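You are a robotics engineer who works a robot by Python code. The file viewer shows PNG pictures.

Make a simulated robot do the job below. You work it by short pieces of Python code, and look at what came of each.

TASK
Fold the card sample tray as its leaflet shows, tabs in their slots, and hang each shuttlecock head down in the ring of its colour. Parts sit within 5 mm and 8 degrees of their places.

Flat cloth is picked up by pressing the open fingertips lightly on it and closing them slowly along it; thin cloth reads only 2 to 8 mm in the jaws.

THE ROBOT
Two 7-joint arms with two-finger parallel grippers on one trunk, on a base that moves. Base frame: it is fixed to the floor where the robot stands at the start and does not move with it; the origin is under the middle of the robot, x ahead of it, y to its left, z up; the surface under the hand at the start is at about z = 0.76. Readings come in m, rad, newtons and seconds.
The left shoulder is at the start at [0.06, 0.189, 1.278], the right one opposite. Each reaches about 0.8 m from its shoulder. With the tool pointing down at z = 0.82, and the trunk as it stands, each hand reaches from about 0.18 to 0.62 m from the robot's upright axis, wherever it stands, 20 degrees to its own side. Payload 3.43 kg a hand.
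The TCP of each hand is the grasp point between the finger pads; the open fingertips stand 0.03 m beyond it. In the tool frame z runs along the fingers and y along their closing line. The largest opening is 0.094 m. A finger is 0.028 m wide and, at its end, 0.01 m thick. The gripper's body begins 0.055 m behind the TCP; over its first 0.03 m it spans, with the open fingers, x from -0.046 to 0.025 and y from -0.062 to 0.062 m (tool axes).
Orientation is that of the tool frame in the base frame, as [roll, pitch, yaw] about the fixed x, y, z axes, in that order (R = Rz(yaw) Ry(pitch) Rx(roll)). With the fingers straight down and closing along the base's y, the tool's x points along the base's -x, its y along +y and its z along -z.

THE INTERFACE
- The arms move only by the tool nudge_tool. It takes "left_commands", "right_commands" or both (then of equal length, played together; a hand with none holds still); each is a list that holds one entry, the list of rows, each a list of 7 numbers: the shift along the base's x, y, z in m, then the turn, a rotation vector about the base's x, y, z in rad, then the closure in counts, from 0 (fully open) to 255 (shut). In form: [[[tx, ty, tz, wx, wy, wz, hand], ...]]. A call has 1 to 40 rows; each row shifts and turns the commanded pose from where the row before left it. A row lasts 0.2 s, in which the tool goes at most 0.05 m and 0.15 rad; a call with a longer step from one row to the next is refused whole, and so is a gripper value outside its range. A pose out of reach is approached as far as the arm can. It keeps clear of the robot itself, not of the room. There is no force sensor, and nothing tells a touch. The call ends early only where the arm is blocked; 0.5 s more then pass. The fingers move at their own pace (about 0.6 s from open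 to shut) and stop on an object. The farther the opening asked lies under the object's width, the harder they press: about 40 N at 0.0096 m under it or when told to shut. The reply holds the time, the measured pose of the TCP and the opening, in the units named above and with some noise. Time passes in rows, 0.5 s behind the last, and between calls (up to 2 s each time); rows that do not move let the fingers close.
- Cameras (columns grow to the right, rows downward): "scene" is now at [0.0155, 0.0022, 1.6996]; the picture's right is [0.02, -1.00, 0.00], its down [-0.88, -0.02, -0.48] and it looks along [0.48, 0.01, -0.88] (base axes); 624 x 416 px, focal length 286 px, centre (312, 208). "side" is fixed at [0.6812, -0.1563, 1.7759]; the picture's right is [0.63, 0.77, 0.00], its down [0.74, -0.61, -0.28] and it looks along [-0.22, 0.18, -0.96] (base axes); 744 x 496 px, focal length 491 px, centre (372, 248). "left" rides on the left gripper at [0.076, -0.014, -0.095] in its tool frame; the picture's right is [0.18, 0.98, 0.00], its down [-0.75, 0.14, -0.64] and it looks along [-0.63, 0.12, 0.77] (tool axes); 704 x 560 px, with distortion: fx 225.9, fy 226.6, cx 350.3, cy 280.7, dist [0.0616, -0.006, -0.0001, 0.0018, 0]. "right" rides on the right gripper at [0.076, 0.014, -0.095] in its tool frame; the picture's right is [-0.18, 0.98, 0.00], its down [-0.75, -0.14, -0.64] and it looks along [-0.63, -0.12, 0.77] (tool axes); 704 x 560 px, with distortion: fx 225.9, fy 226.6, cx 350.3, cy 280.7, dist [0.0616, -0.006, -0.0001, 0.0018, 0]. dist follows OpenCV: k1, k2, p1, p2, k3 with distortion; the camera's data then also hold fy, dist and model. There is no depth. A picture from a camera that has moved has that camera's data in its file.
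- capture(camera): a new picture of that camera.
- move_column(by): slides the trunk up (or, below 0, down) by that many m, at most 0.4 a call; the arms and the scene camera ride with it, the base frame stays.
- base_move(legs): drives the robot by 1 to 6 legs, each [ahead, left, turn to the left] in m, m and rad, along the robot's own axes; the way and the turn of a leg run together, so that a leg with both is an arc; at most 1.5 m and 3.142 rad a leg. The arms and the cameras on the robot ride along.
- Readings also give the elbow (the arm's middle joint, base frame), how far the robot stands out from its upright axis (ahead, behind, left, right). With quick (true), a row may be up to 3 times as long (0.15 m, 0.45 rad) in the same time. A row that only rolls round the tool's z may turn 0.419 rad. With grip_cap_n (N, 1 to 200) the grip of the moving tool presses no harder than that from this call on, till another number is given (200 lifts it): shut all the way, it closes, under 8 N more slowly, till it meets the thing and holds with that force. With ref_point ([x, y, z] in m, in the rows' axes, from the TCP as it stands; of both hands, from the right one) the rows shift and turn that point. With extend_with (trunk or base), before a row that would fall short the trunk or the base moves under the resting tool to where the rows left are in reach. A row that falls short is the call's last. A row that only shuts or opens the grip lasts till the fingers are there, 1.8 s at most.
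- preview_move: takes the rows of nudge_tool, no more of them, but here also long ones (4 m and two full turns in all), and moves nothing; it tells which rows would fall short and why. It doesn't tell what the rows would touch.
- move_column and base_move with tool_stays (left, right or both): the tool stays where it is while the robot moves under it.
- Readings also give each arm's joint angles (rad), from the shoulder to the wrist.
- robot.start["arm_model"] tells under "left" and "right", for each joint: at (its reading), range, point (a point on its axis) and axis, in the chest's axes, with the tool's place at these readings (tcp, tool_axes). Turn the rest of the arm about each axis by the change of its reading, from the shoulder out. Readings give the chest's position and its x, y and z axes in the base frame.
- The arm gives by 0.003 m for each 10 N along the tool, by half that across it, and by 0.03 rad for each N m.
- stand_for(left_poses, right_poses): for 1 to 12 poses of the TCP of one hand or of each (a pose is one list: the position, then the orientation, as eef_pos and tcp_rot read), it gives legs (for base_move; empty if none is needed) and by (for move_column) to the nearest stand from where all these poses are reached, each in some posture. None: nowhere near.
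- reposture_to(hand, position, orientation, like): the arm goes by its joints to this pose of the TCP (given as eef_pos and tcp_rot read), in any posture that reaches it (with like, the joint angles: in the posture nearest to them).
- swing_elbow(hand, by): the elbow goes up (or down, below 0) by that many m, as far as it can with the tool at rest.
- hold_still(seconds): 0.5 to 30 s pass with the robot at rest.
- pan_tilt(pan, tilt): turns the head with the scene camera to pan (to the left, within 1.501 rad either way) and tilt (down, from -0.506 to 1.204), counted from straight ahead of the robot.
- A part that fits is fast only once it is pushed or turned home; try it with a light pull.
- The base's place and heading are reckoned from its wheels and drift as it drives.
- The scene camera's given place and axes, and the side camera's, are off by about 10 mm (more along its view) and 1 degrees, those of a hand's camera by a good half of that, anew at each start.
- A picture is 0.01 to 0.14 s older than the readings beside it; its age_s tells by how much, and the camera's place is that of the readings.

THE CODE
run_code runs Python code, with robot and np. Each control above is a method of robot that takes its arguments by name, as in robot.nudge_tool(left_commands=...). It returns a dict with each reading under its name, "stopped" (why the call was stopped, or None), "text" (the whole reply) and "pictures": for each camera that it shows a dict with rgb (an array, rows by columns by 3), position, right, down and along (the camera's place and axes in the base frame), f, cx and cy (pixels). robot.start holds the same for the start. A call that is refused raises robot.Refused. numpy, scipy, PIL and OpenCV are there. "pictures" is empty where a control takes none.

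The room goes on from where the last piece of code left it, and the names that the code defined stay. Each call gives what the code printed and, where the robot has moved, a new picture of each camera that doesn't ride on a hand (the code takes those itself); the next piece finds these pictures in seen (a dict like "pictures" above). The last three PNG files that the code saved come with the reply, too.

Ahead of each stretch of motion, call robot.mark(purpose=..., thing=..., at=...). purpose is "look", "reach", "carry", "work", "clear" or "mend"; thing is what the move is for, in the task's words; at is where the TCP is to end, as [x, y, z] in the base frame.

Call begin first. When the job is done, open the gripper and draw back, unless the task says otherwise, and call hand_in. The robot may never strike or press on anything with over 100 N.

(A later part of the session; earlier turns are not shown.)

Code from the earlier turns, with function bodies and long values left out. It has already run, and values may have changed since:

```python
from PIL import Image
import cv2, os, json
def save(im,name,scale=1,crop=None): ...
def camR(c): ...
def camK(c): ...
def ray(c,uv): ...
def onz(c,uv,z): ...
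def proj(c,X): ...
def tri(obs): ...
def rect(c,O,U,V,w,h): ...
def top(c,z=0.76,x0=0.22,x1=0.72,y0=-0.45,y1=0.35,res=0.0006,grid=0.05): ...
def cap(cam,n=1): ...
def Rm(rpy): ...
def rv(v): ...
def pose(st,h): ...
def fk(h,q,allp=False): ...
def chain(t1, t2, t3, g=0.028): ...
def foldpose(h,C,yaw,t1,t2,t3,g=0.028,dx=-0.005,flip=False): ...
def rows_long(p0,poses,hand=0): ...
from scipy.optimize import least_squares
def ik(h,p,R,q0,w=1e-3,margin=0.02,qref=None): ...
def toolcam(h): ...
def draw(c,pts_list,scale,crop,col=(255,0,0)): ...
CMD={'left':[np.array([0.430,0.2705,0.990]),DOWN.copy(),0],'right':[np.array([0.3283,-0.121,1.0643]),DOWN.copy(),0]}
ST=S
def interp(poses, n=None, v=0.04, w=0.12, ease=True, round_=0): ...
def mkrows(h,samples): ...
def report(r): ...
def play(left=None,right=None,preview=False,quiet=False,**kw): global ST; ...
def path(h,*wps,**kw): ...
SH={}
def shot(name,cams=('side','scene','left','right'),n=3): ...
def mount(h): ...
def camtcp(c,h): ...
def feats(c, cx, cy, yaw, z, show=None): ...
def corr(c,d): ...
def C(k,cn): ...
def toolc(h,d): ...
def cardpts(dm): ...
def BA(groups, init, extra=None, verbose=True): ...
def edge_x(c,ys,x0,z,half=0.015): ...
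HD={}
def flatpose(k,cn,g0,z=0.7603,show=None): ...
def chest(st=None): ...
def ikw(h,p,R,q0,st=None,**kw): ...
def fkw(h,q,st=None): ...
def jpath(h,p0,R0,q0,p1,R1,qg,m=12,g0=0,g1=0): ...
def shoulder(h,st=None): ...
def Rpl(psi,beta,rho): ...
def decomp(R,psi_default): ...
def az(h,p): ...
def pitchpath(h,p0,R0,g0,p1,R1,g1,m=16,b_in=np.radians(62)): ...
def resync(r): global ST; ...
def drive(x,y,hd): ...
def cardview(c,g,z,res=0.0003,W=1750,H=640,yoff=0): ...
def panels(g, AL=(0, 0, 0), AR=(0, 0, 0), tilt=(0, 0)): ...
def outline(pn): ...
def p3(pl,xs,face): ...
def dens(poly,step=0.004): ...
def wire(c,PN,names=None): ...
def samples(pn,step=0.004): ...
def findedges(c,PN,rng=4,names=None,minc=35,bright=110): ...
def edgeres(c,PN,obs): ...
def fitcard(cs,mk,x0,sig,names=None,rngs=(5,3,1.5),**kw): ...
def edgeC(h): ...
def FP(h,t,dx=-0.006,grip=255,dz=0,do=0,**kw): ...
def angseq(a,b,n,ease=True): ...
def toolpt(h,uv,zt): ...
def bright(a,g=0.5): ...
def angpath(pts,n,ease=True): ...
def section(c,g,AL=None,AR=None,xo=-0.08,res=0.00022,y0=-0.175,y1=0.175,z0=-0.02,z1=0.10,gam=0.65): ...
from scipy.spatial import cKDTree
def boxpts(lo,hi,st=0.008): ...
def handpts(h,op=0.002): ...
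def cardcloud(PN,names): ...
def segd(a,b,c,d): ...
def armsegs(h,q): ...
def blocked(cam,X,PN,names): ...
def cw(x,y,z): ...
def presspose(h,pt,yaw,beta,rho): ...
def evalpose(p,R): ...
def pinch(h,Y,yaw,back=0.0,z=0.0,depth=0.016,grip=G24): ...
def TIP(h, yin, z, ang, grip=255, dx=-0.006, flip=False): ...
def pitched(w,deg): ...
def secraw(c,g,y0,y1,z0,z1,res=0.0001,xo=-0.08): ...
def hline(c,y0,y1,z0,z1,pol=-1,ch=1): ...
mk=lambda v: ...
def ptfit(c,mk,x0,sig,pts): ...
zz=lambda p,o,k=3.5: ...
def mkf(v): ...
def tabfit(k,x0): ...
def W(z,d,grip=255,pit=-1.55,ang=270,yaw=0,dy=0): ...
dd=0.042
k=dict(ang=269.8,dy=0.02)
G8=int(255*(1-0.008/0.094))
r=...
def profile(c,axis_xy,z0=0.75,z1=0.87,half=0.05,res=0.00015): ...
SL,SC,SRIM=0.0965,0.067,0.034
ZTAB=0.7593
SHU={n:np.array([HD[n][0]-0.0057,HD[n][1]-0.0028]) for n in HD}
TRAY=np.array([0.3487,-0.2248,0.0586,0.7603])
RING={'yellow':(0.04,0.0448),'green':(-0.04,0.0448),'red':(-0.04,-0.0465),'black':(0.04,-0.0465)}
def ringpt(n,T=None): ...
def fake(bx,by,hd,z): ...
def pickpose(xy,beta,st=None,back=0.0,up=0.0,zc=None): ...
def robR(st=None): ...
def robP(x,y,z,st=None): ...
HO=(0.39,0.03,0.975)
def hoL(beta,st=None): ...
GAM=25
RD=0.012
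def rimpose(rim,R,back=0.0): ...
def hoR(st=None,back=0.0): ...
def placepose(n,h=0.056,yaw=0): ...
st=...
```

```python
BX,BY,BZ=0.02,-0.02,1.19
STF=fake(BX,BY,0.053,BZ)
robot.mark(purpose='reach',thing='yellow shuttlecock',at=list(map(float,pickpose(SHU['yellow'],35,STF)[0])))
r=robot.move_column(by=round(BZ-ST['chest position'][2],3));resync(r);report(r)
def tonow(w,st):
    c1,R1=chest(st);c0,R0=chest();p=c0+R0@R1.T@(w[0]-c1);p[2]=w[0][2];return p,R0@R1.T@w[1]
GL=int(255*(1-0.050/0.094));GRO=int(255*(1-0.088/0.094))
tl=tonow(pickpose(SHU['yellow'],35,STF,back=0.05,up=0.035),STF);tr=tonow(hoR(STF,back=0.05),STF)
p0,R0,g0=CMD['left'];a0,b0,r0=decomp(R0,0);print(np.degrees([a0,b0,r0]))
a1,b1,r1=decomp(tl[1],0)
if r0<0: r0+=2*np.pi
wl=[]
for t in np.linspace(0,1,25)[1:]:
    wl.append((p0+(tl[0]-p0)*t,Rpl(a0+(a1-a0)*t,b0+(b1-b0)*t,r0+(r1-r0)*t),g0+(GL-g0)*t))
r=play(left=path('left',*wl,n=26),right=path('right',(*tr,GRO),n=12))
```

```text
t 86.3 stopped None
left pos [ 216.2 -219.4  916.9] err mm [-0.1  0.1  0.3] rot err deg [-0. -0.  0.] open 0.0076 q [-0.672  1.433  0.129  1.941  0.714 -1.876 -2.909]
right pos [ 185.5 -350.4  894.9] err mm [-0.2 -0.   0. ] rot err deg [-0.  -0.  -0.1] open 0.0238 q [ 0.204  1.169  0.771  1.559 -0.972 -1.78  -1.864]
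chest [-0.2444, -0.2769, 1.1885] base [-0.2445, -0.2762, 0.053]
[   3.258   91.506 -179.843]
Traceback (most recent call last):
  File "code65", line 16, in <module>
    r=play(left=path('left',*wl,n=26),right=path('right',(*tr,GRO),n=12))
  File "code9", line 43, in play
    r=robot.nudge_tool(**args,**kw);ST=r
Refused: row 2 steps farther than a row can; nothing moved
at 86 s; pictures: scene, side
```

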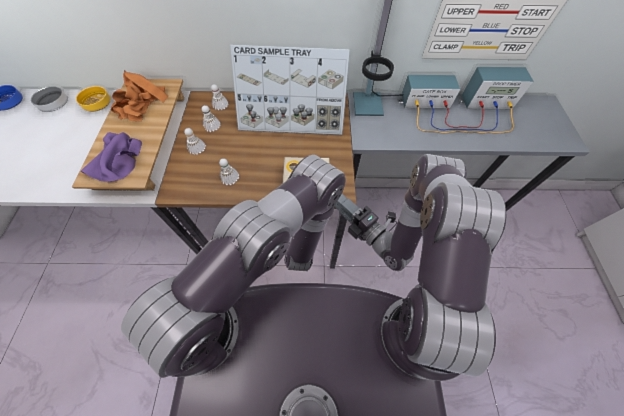

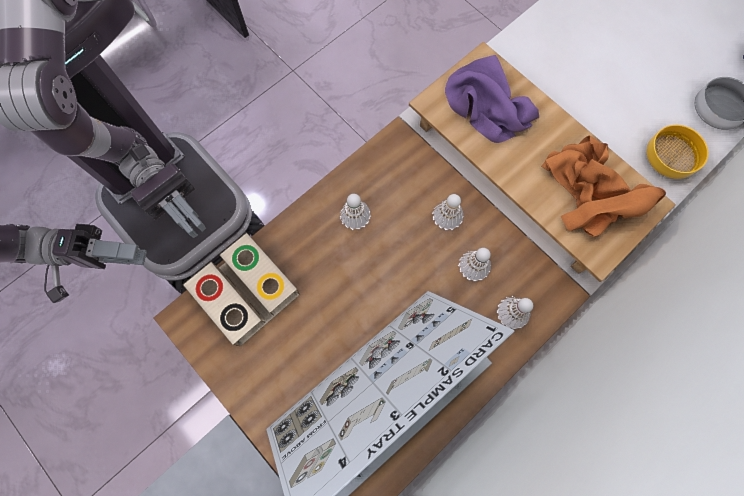

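```python
def eulpath(w0,w1,m=24,r0=None):
    a0,b0,q0=decomp(w0[1],0);a1,b1,q1=decomp(w1[1],0)
    if r0 is not None: q0=r0
    return [(w0[0]+(w1[0]-w0[0])*t,Rpl(a0+(a1-a0)*t,b0+(b1-b0)*t,q0+(q1-q0)*t),w0[2]+(w1[2]-w0[2])*t) for t in np.linspace(0,1,m+1)[1:]]
wr=eulpath(CMD['right'],(*tr,GRO))
sl,sr=path('left',*wl,n=26),path('right',*wr,n=26)
for h,sm in (('left',sl),('right',sr)):
    rows=np.array(mkrows(h,sm));print(h,np.linalg.norm(rows[:,:3],axis=1).max(),np.linalg.norm(rows[:,3:6],axis=1).max())
print(min(round(1000*cKDTree(np.vstack(handpts('left',0.05))@a[1].T+a[0]).query(np.vstack(handpts('right',0.088))@b[1].T+b[0])[0].min()) for a,b in zip(sl,sr)))
r=play(left=sl,right=sr)
if r:
    r=drive(BX,BY,0.053)
    s=shot('s36',n=3);save(np.hstack([s[h]['rgb'] for h in ('left','right')]),'c.png',1.15)
```

```text
left 0.007459233095689168 0.13705141603117968
right 0.003774439538004165 0.13070765202328602
59
t 92.4 stopped None
left pos [176.9 -46.4 926.3] err mm [ 0.4 -1.6 -0.5] rot err deg [0.  0.1 0.4] open 0.0497 q [ 0.044  0.789  0.143  2.353  0.014 -0.754  0.003]
right pos [ 142.2 -359.6  976.5] err mm [-0.7  0.2  1.5] rot err deg [-0.2 -0.2  0.2] open 0.0882 q [ 0.405  1.079  0.389  1.965 -1.543 -1.578  1.272]
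chest [-0.244, -0.2754, 1.1876] base [-0.2445, -0.2762, 0.053]
t 95.1 stopped None
left pos [442.  209.8 925.6] err mm [0.1 0.5 0.2] rot err deg [0.1 0.  0. ] open 0.0497 q [ 0.045  0.791  0.143  2.353  0.012 -0.754  0.003]
right pos [ 404.4 -104.6  975. ] err mm [ 0.4 -0.1 -0.6] rot err deg [-0. -0.  0.] open 0.0882 q [ 0.403  1.077  0.389  1.965 -1.543 -1.578  1.272]
chest [0.0175, -0.0178, 1.1895] base [0.0119, -0.0163, 0.037]
at 95 s; pictures: scene, side, c.png
```

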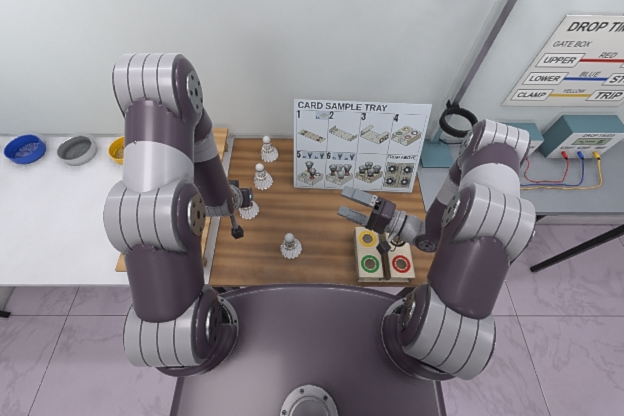

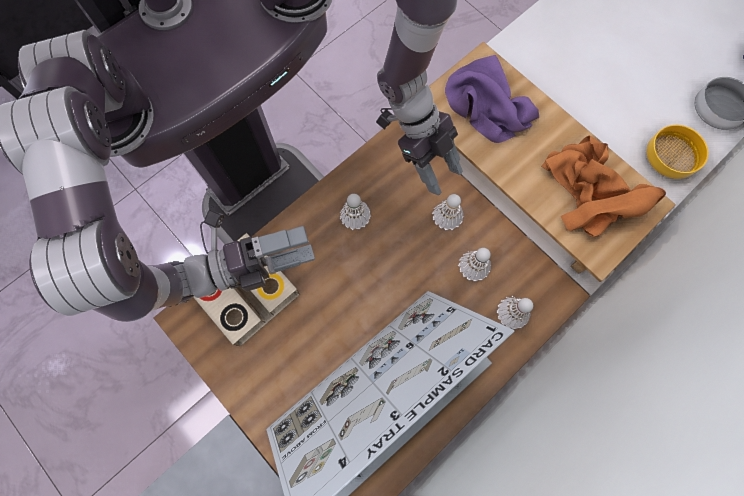

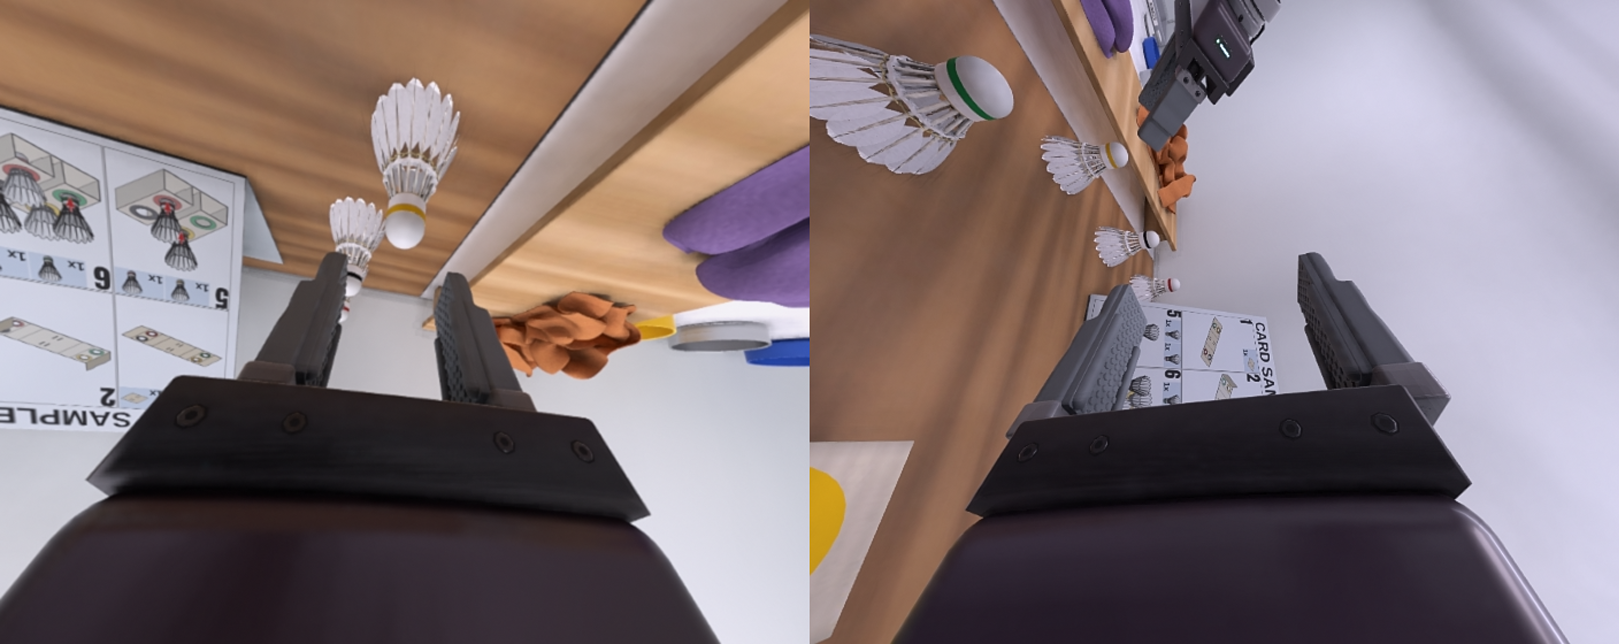

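```python
print(ST['chest axes'],np.degrees(decomp(CMD['right'][1],0)))
def chest(st=None):
    st=st or ST
    hd=np.arctan2(st['chest axes'][0][1],st['chest axes'][0][0]) if 'chest axes' in st else st['robot x, y, heading'][2]
    return np.array(st['chest position'],float),rv([0,0,hd])
RC=0.0135
def headfit(c,X0,axis,show=None,rngs=(6,3,1.5),pol=0,arc=100):
    # fit the silhouette of the cork's round end; returns unit ray to its centre, the distance from its size, and the edge points
    X=np.array(X0,float);img=cv2.GaussianBlur(np.asarray(c['rgb']).astype(np.float32),(0,0),0.6)
    for rg in rngs:
        d=X-c['position'];D_=np.linalg.norm(d);d/=D_;e1=-(axis-d*(axis@d));e1/=np.linalg.norm(e1);e2=np.cross(d,e1);pts=[]
        for th in np.radians(np.linspace(-arc,arc,41)):
            e=np.cos(th)*e1+np.sin(th)*e2;al=np.arcsin(RC/D_)
            uv=proj(c,c['position']+np.cos(al)*d+np.sin(al)*e)[0];u2=proj(c,c['position']+np.cos(al*1.05)*d+np.sin(al*1.05)*e)[0];nn=(u2-uv)/np.linalg.norm(u2-uv)
            r_=np.arange(-rg-1,rg+1.01,0.25);pp=(uv+r_[:,None]*nn).astype(np.float32);pr=cv2.remap(img,pp[None,:,0],pp[None,:,1],cv2.INTER_LINEAR)[0]
            g=np.linalg.norm(pr[6:]-pr[:-6],axis=1);k=g.argmax()
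            if g[k]>14 and 0<k<len(g)-1: pts.append(uv+nn*r_[k+3])
        rays=ray(c,pts)
        f=lambda v:(np.arccos(np.clip(rays@((v-c['position'])/np.linalg.norm(v-c['position'])),-1,1))-np.arcsin(RC/np.linalg.norm(v-c['position'])))*c['f']
        X=least_squares(lambda v:np.r_[f(v),(v-X0)/0.02],X,x_scale=0.001,loss='cauchy',f_scale=max(0.4,rg/4)).x
    return X,len(pts),float(np.median(abs(f(X))))
DN=np.array([0,0,-1.])
px={'green':[('right',((978-810)/1.15,88/1.15)),('scene',(289.5,237.5))],'yellow':[('right',((1117-810)/1.15,154/1.15)),('left',(404/1.15,229/1.15))],
    'black':[('right',((1153-810)/1.15,239/1.15)),('scene',(259.5,168))],'red':[('right',((1174-810)/1.15,285/1.15)),('scene',(266,140))]}
NH={}
for n,o in px.items():
    ob=[]
    for cn,uv in o:
        c=C('s36',cn);X0=onz(c,uv,0.8423)
        if cn!='scene':
            X,k,e=headfit(c,X0,DN);uv=proj(c,X)[0];print('  ',n,cn,X*1000,k,round(e,2),'on z',onz(c,uv,0.8423)*1000)
        ob.append((c,uv))
    NH[n],e=tri(ob);print(n,NH[n]*1000,e,'orig',HD[n]*1000)
x=fitcard([C('s36','scene')],lambda v:panels([*v,0.7603],(89,91,89),(87,93,87)),[0.349,-0.225,0.058],[.005,.005,.02],names=['TL','TR'],minc=25,rngs=(3,2,1.5));print(x*1000)
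c=C('s36','scene');save(draw(c,wire(c,panels([*x,0.7603],(89,91,89),(87,93,87)),['TL','TR']),8,(330,200,450,300)),'a.png')
```

```text
[[0.9991, 0.0422, -0.0024], [-0.0422, 0.9991, -0.0001], [0.0024, 0.0002, 1.0]] [67.696 89.8   89.745]
   green right [357.782  55.534 848.765] 41 0.09 on z [360.488  65.244 842.3  ]
green [358.55   59.479 845.997] [array([-0.6, -0.6]), array([ 0. , -0.1])] orig [363.027  61.141 839.931]
   yellow right [489.938 218.969 844.599] 41 0.01 on z [492.94 224.88 842.3 ]
   yellow left [487.921 218.082 845.061] 40 0.06 on z [491.766 218.83  842.3  ]
yellow [489.381 218.329 844.513] [array([-0.3, -0.1]), array([-0.1,  0.5])] orig [492.231 219.889 840.712]
   black right [619.387 196.411 841.146] 41 0.02 on z [616.923 193.685 842.3  ]
black [605.31  183.076 846.426] [array([-0.6, -0.7]), array([ 0.3, -0.4])] orig [614.333 188.317 841.48 ]
   red right [742.619 184.463 842.484] 36 0.18 on z [743.168 184.887 842.3  ]
red [731.347 177.931 845.068] [array([-0.5, -0.7]), array([ 0.4, -0.4])] orig [739.761 182.835 841.168]
n [131] mad [0.13]
[ 347.86  -222.166   56.255]
at 95 s; pictures: a.png
```

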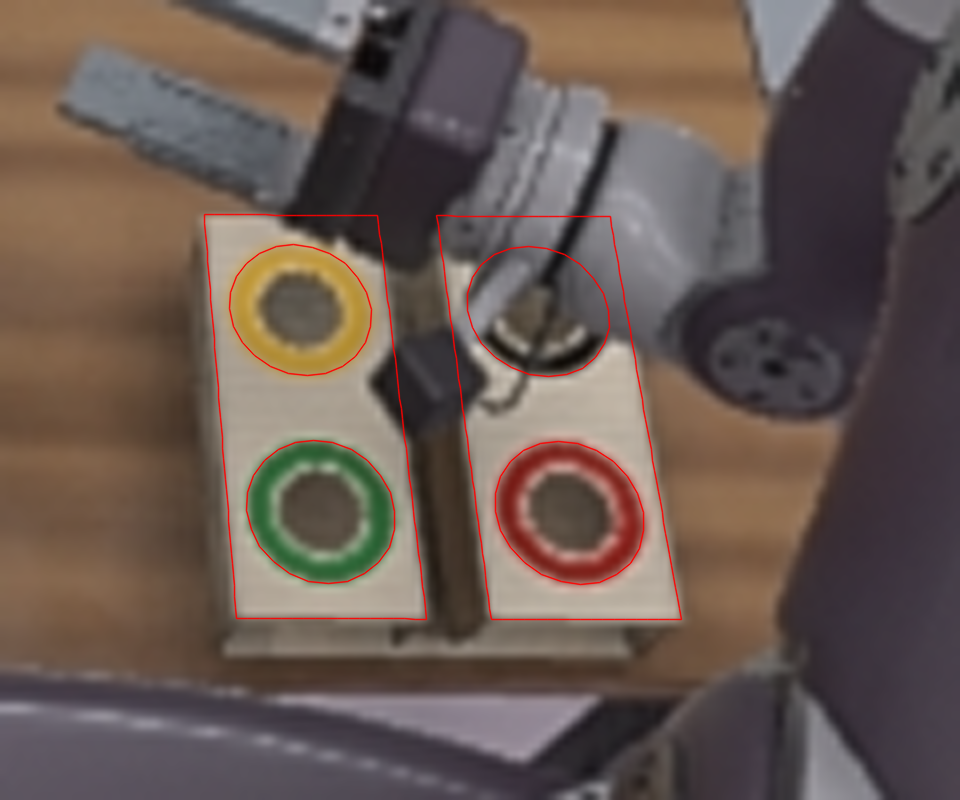

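```python
ZCK=0.829
OFF=np.array([-0.003,-0.0016])
SHU={n:HD[n][:2]+OFF for n in HD};SHU['yellow']=np.array([0.4889,0.2182])
TRAY=np.array([0.3500,-0.2230,0.0575,0.7603])
G42=int(255*(1-0.042/0.094))
def cmdoff(h,k):
    return camtcp(SH[k][h],h)[0]-SH[k]['cmd'][h][0]
print(cmdoff('left','s36')*1000)
pk=pickpose(SHU['yellow'],35,zc=ZCK)
r=play(left=path('left',(*pickpose(SHU['yellow'],35,zc=ZCK,back=0.025,up=0.008),GL),(*pk,G42),v=0.022,round_=1))
s=shot('s37',cams=('left','side'))
c=C('s37','left');X,k,e=headfit(c,[*SHU['yellow'],0.8445],DN,arc=75);p,R=camtcp(s['left'],'left');print(X*1000,k,e,'in tool',R.T@(X-p)*1000,'planned',pk[1].T@(np.array([*SHU['yellow'],0.8445])-pk[0])*1000)
save(s['left'],'a.png',2.5,(150,60,550,400))
```

```text
[-0.068 -0.503 -0.197]
t 97.0 stopped None
left pos [469.7 216.2 853.6] err mm [-2.1 -0.2  0. ] rot err deg [ 0.1  0.1 -0.2] open 0.042 q [ 0.061  1.033  0.169  2.108 -0.002 -0.78  -0.002]
right pos [ 402.7 -105.1  975.1] err mm [-1.3 -0.6 -0.5] rot err deg [ 0.1 -0.1 -0.1] open 0.0882 q [ 0.405  1.077  0.389  1.967 -1.543 -1.578  1.272]
chest [0.0171, -0.0178, 1.1886] base [0.0119, -0.0163, 0.037]
[487.94  218.475 844.254] 19 0.2130695324636015 in tool [-9.19   0.895 18.019] planned [-8.89   0.    17.303]
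at 97 s; pictures: scene, side, a.png
```

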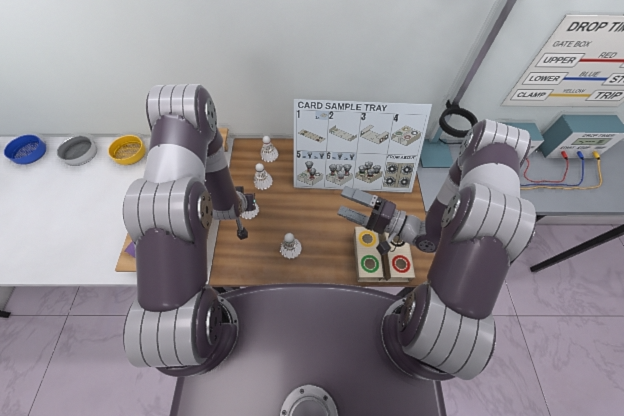

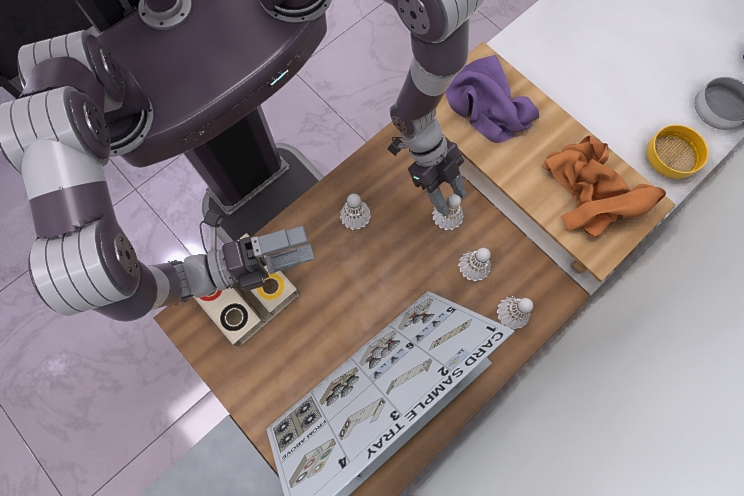

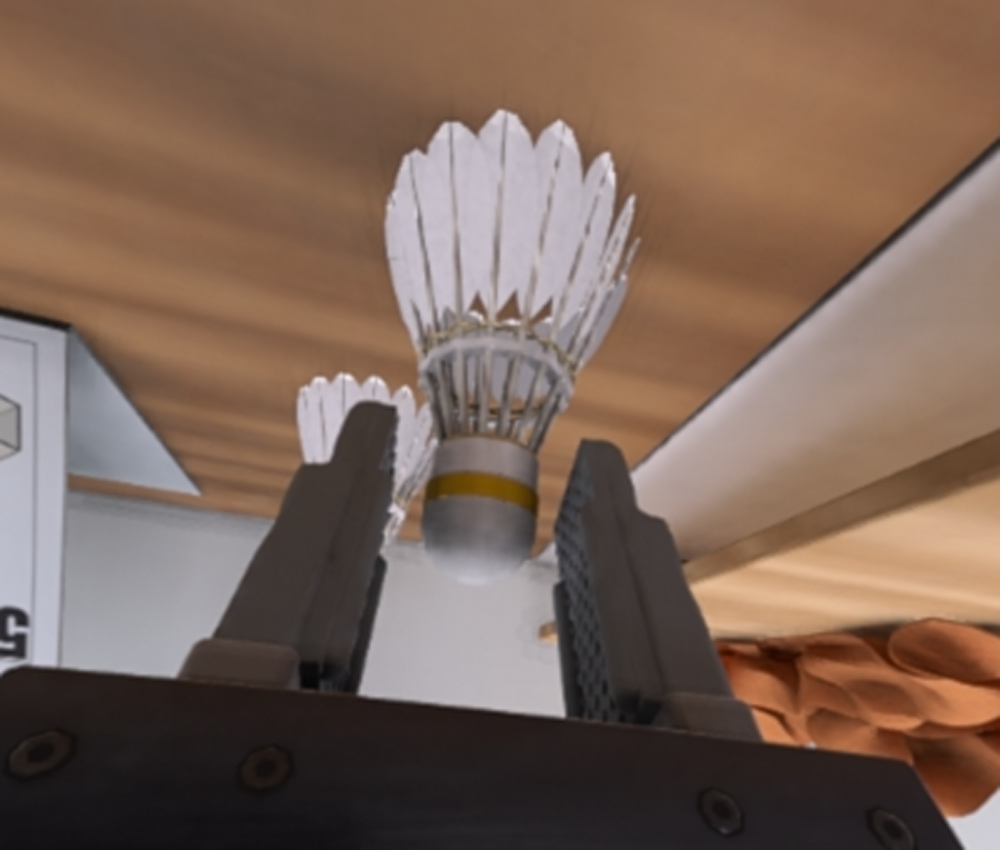

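```python
import inspect
s=shot('s38')
save(s['left']['rgb'],'a.png',1.5) if False else None
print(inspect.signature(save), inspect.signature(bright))
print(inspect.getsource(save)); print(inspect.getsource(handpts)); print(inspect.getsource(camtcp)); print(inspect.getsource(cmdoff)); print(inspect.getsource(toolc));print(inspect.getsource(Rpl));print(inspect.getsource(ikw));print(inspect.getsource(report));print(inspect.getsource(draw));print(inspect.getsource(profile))
save(s['left']['rgb'],'a.png',1.5);save(s['side']['rgb'],'b.png',1.6);save(s['right']['rgb'],'c.png',1.5)
```

```text
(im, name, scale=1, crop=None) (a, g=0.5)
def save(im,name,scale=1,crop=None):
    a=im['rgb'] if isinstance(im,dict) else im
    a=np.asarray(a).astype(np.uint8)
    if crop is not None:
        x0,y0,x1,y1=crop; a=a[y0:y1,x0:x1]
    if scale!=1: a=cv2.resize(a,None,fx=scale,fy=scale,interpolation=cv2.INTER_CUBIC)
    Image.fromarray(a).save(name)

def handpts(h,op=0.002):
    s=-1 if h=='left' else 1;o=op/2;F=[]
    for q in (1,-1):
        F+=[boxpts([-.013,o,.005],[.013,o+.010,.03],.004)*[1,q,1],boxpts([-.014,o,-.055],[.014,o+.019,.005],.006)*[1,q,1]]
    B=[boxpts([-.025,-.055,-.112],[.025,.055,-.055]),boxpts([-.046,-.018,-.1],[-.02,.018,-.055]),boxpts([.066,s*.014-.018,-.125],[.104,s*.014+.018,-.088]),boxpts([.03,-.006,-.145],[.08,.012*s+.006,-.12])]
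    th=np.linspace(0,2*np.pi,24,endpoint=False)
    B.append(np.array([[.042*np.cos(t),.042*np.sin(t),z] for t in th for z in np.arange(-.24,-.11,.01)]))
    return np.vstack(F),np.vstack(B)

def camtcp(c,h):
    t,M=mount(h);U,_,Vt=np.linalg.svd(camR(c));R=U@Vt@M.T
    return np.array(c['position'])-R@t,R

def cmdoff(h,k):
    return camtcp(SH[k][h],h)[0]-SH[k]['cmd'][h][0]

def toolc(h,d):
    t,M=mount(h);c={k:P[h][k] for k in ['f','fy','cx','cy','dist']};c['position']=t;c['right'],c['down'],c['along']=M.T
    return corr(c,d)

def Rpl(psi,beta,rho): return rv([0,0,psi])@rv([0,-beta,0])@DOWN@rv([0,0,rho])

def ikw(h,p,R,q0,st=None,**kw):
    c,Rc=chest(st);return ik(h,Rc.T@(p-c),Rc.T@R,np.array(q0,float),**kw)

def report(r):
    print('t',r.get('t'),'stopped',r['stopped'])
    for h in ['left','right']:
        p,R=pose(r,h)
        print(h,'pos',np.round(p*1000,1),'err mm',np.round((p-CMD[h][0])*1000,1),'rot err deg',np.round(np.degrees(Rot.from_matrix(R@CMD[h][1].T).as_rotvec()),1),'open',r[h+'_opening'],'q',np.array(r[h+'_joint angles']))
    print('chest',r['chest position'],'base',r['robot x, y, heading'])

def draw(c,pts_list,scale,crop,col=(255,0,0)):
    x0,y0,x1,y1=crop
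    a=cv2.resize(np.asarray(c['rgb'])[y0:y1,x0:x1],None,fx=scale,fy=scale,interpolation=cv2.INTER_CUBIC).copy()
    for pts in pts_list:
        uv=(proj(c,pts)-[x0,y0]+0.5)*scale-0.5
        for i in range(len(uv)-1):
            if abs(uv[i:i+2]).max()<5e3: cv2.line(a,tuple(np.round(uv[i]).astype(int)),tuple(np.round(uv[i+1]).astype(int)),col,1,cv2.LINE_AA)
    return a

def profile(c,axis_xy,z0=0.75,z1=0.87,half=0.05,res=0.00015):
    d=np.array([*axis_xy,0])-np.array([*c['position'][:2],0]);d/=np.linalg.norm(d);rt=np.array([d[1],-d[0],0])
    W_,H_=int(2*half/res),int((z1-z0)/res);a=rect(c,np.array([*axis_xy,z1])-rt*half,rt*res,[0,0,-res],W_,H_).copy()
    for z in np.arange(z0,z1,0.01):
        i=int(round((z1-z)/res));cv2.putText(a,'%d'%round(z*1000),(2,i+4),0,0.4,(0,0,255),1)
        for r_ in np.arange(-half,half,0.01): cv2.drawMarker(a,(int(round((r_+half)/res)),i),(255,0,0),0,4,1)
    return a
at 97 s; pictures: a.png, b.png, c.png
```

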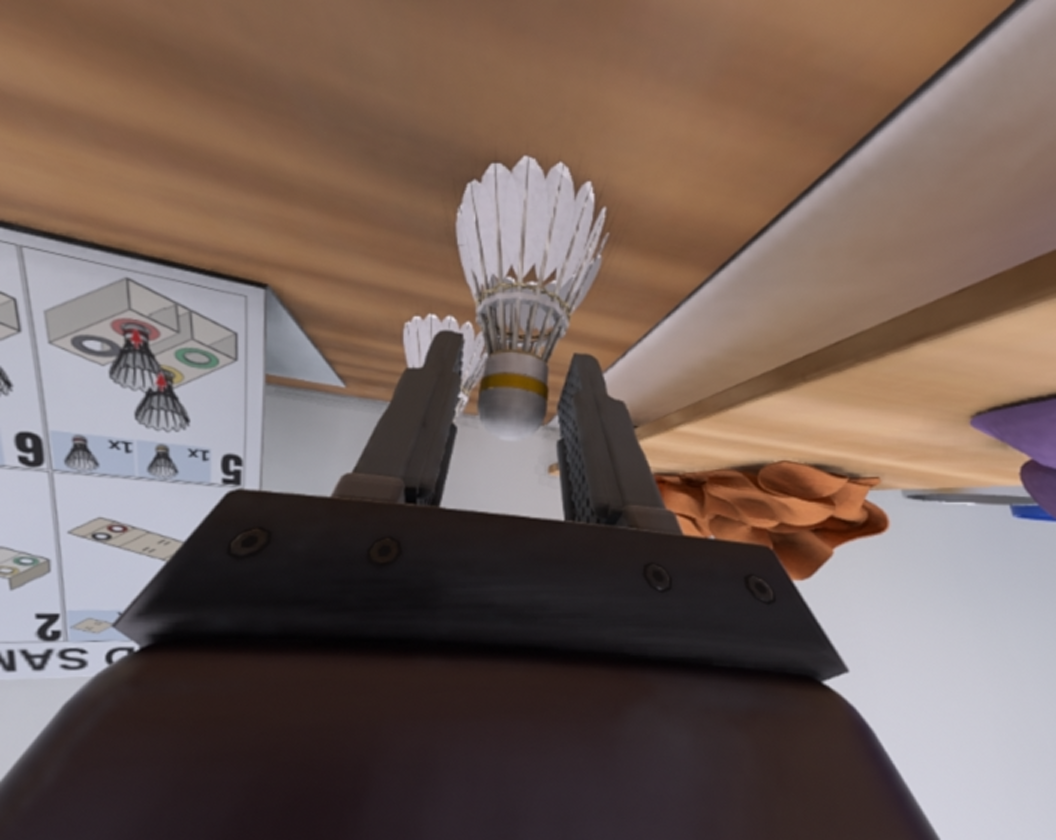

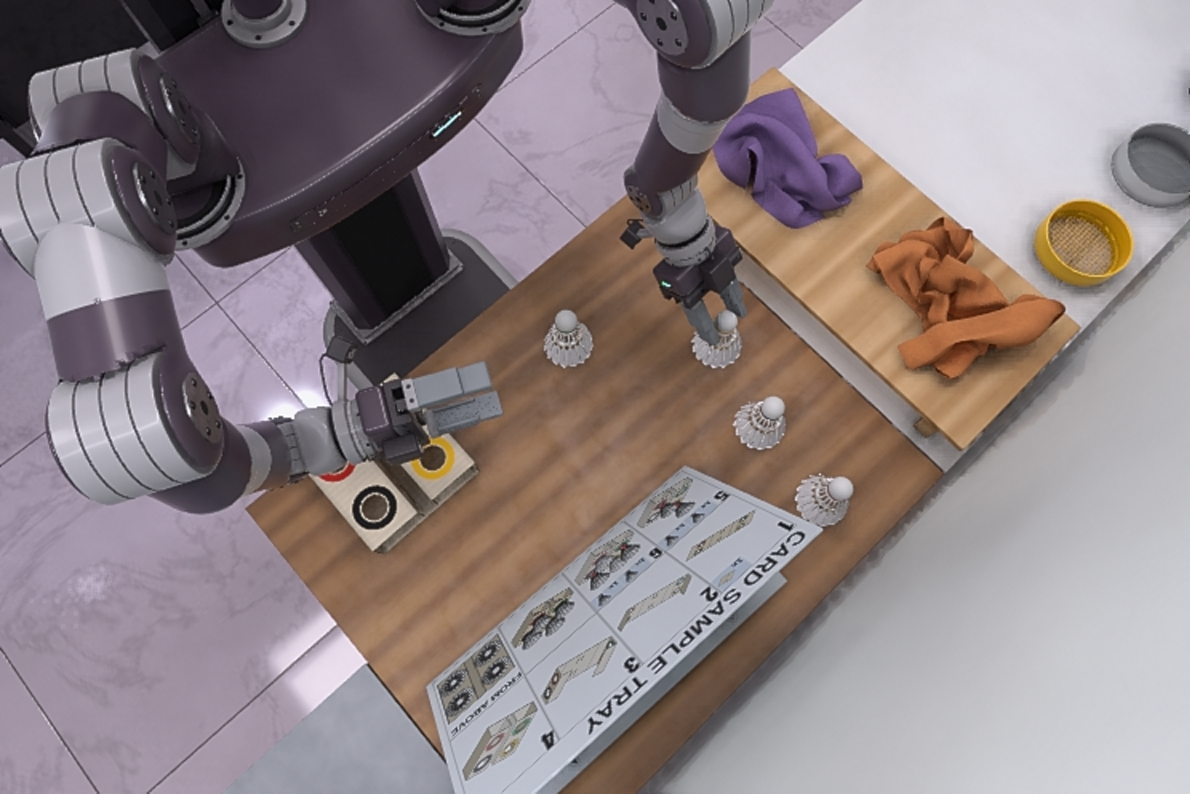

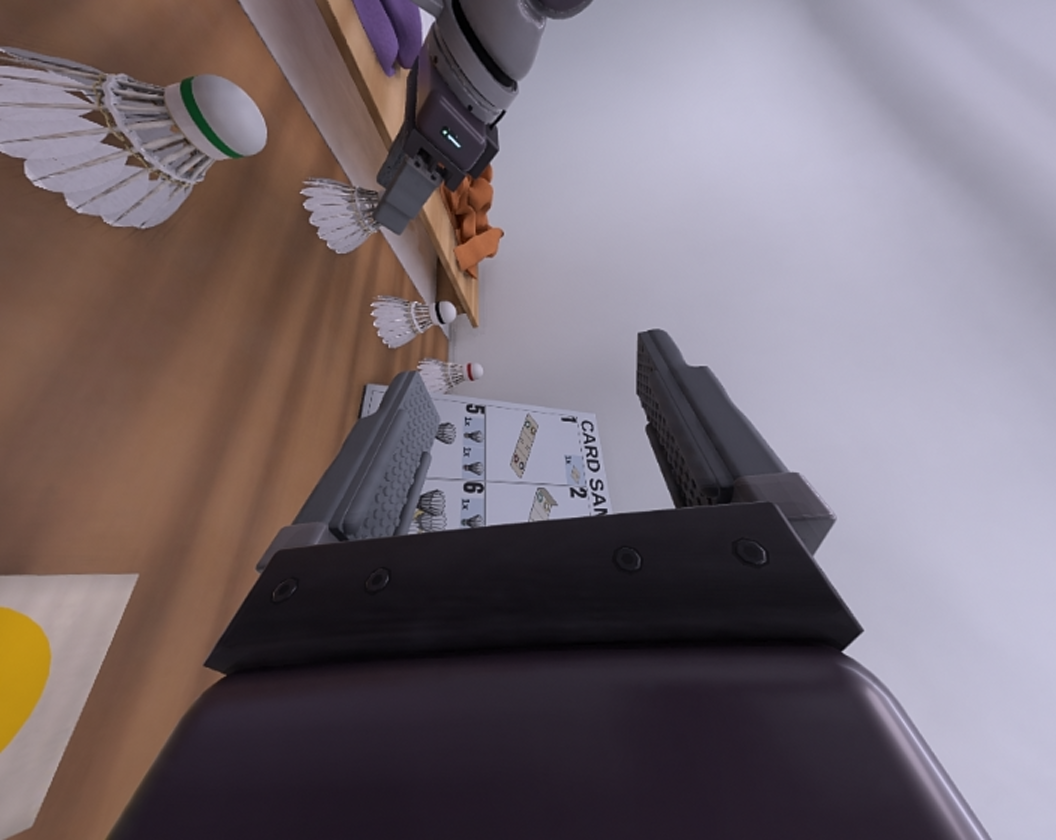

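```python
pL,RL,_=CMD['left']
robot.mark(purpose='reach',thing='yellow shuttlecock',at=[float(x) for x in pL])
r=play(left=[(pL,RL,255)],grip_cap_n=10)
s=shot('s39',cams=('left','right'))
c=C('s39','left')
tp,tR=camtcp(SH['s39']['left'],'left')
X,n_,e=headfit(c,np.array([*SHU['yellow'],0.844]),DN,arc=80)
print(X,n_,e,tR.T@(X-tp))
save(s['left']['rgb'],'a.png',3,(230,80,480,360))
# preview carry
pH,RH=hoL(35)
sm=path('left',(pL+[0,0,0.03],RL,255),(pH,RH,255),w=0.13,round_=1)
print(len(sm)); play(left=sm,preview=True)
```

```text
t 98.3 stopped None
left pos [469.  216.3 853.4] err mm [-2.8 -0.1 -0.2] rot err deg [ 0.2 -0.  -0.3] open 0.0273 q [ 0.063  1.033  0.171  2.107 -0.002 -0.784 -0.003]
right pos [ 402.8 -105.   975.1] err mm [-1.2 -0.5 -0.5] rot err deg [ 0.1 -0.1 -0.1] open 0.0882 q [ 0.405  1.077  0.389  1.967 -1.543 -1.578  1.272]
chest [0.0172, -0.0178, 1.1886] base [0.0119, -0.0163, 0.037]
[0.453 0.213 0.85 ] 17 0.761021901119288 [ 0.016 -0.003 -0.006]
15
PREVIEW 15 every row is in reach
at 98 s; pictures: scene, side, a.png
```

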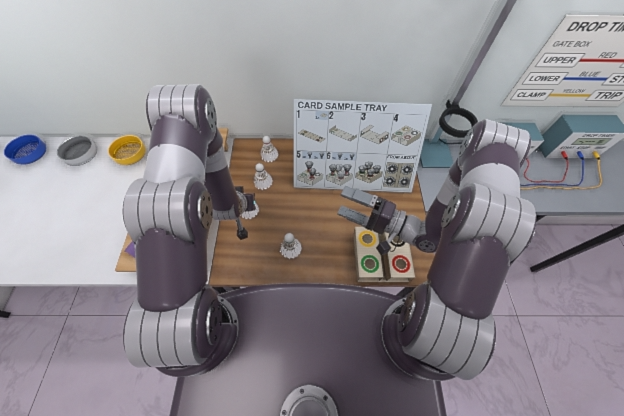

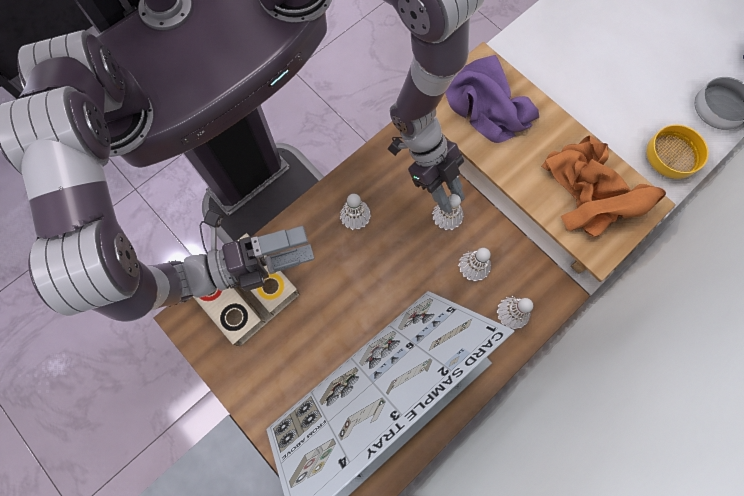

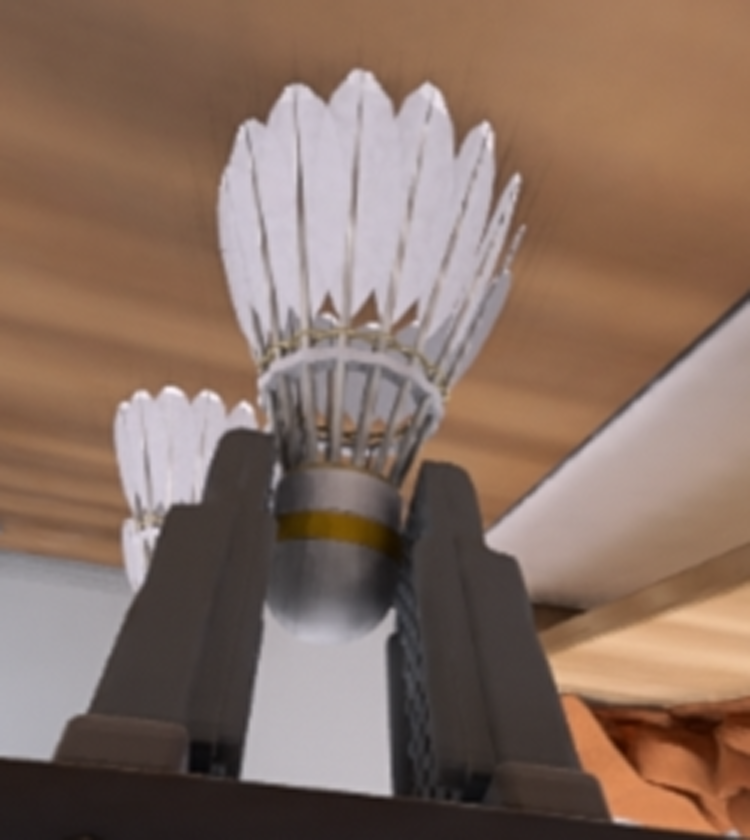

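```python
def shpts(rim,ax):
    # ax: head->skirt ; points on the hull
    ax=np.array(ax)/np.linalg.norm(ax);e1=np.cross(ax,[0.3,0.5,0.8]);e1/=np.linalg.norm(e1);e2=np.cross(ax,e1);out=[]
    for d,r_ in [(0,.034),(.015,.030),(.03,.025),(.05,.018),(.067,.0135),(.083,.0135),(.0965,0.001)]:
        out+= [rim-ax*d+r_*(np.cos(t)*e1+np.sin(t)*e2) for t in np.linspace(0,2*np.pi,16,endpoint=False)]
    return np.array(out)
from scipy.spatial import cKDTree
def standing(names): return np.vstack([shpts(np.array([*SHU[n],ZTAB]),DN) for n in names])
def held_left(beta):
    p,R=pickpose((0.45,0.2),beta,zc=ZCK);return (shpts(np.array([0.45,0.2,ZTAB]),DN)-p)@R
def clear(h,sm,obst,held=None,op=0.03):
    T=cKDTree(obst);F,B=handpts(h,op);P_=np.vstack([F,B]+([held] if held is not None else []))
    return np.round([T.query(P_@R.T+p)[0].min()*1000 for p,R,g in sm])
def handw(h,p,R,op): F,B=handpts(h,op);return np.vstack([F,B])@R.T+p
print(clear('left',sm,standing(['green','black','red']),held_left(35)))
print(clear('left',sm,handw('right',*CMD['right'][:2],0.088),held_left(35)))
print([round(float((held_left(35)@R.T+p)[:,2].min()-ZTAB)*1000) for p,R,g in sm])
```

```text
[61. 65. 72. 82. 84. 69. 55. 47. 47. 57. 71. 77. 76. 72. 72.]
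[224. 223. 217. 210. 204. 178. 152. 127. 104.  84.  69.  60.  51.  38.  32.]
[15, 28, 35, 41, 49, 58, 69, 81, 95, 110, 126, 143, 161, 175, 182]
at 98 s; pictures: none, as the robot has not moved
```

```python
robot.mark(purpose='carry',thing='yellow shuttlecock',at=[float(x) for x in pH])
r=play(left=sm)
s=shot('s40')
save(s['left']['rgb'],'a.png',1.5);save(s['side']['rgb'],'b.png',4,(220,130,480,330));save(s['right']['rgb'],'c.png',1.5)
```

```text
t 101.7 stopped None
left pos [386.3  52.4 976.7] err mm [-1.1 -0.   1.7] rot err deg [ 0.3 -0.   0.6] open 0.0273 q [ 0.162  1.169  0.337  2.182 -1.171 -1.799  1.068]
right pos [ 402.8 -105.1  975.1] err mm [-1.2 -0.6 -0.5] rot err deg [ 0.1 -0.1 -0.1] open 0.0882 q [ 0.405  1.077  0.389  1.967 -1.543 -1.578  1.272]
chest [0.017, -0.0178, 1.1886] base [0.0119, -0.0163, 0.037]
at 102 s; pictures: scene, side, a.png, b.png, c.png
```

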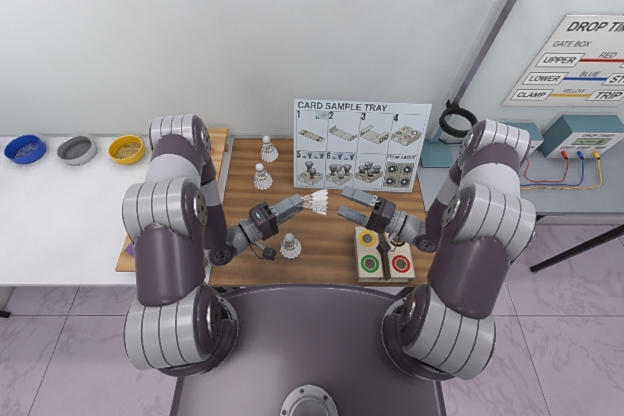

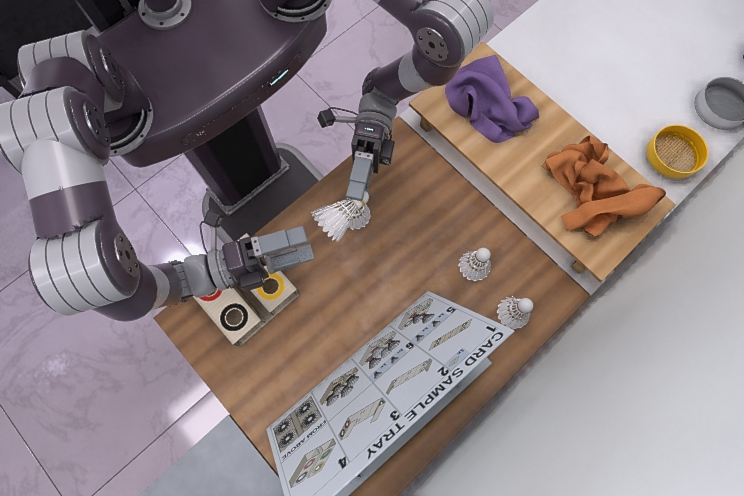

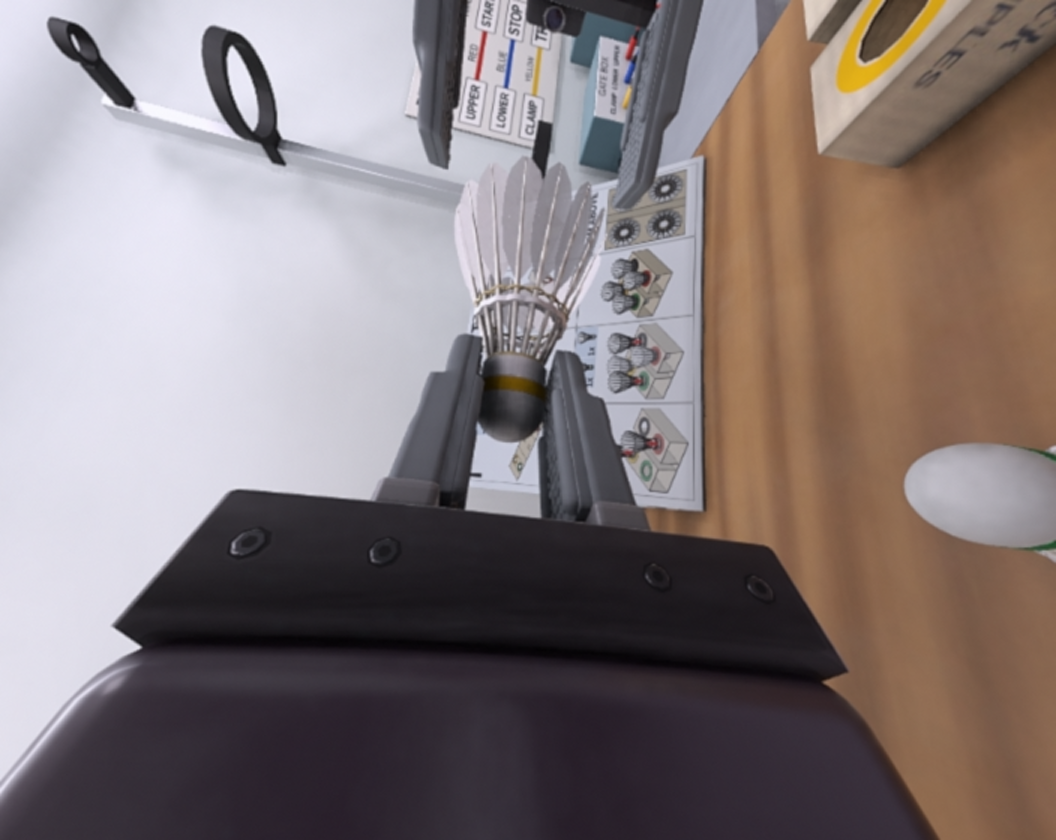

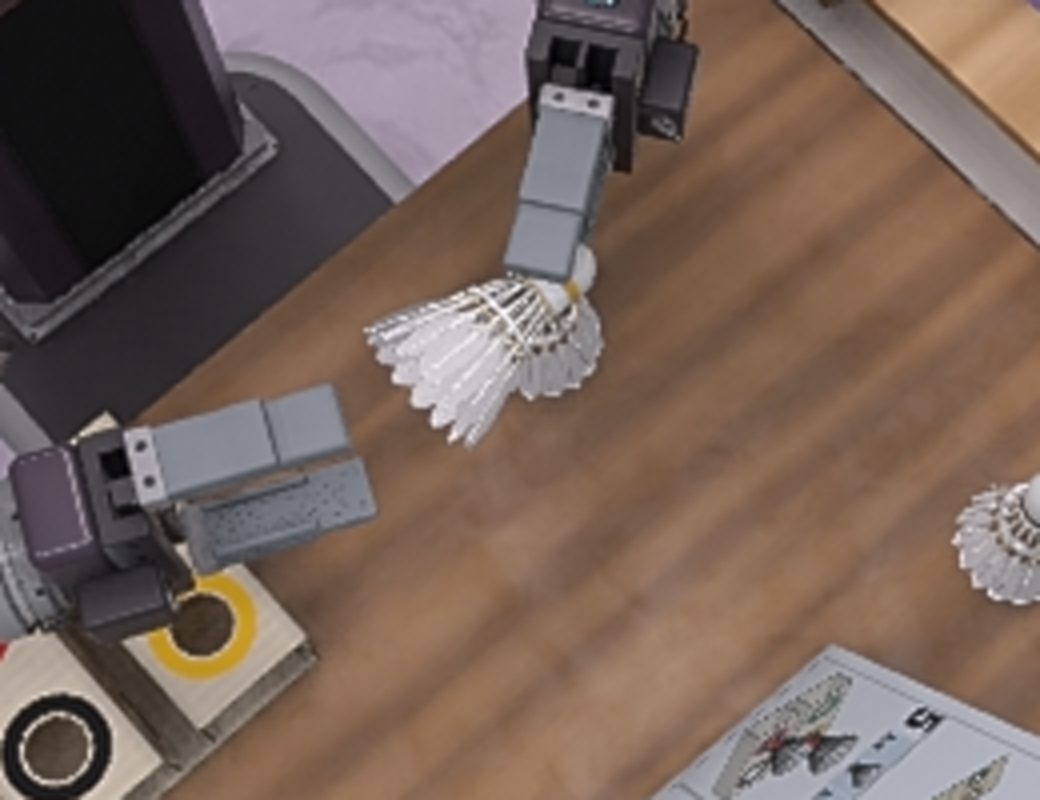

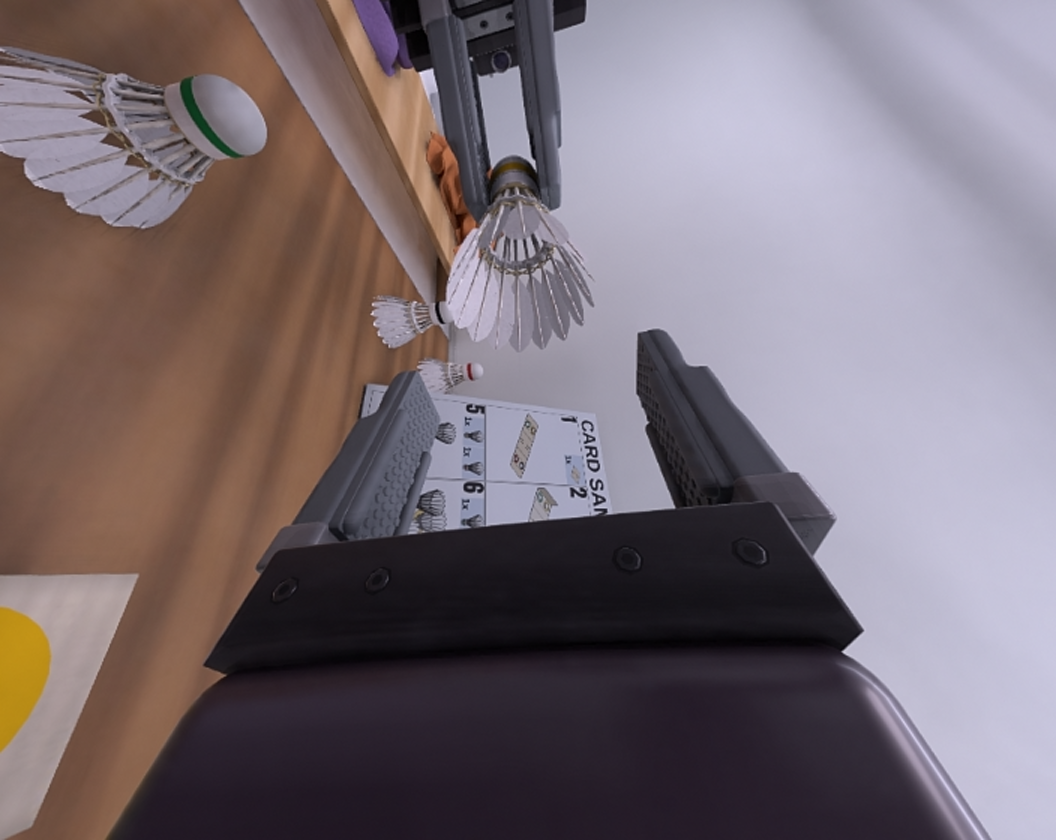

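```python
def shwire(rim,ax):
    ax=np.array(ax)/np.linalg.norm(ax);e1=np.cross(ax,[0.3,0.5,0.8]);e1/=np.linalg.norm(e1);e2=np.cross(ax,e1);out=[]
    t=np.linspace(0,2*np.pi,49)[:,None]
    for d,r_ in [(0,.034),(.067,.0135),(.083,.0135)]: out.append(rim-ax*d+r_*(np.cos(t)*e1+np.sin(t)*e2))
    out.append(np.array([rim,rim-ax*SL]));return out
def inhand_left(k,beta,off=np.zeros(3)):
    p,R=pickpose((0.45,0.2),beta,zc=ZCK);rim=R.T@(np.array([0.45,0.2,ZTAB])-p)+off;ax=R.T@DN
    tp,tR=camtcp(SH[k]['left'],'left');return tp+tR@rim,tR@ax
rim,ax=inhand_left('s40',35);print(rim,ax)
a=draw(C('s40','left'),shwire(rim,ax),4,(270,80,440,320));b=draw(C('s40','right'),shwire(rim,ax),6,(270,90,430,250))
Image.fromarray(np.hstack([a,b])).save('a.png')
```

```text
[ 0.408 -0.04   0.975] [ 0.05  -0.999 -0.005]
at 102 s; pictures: a.png
```

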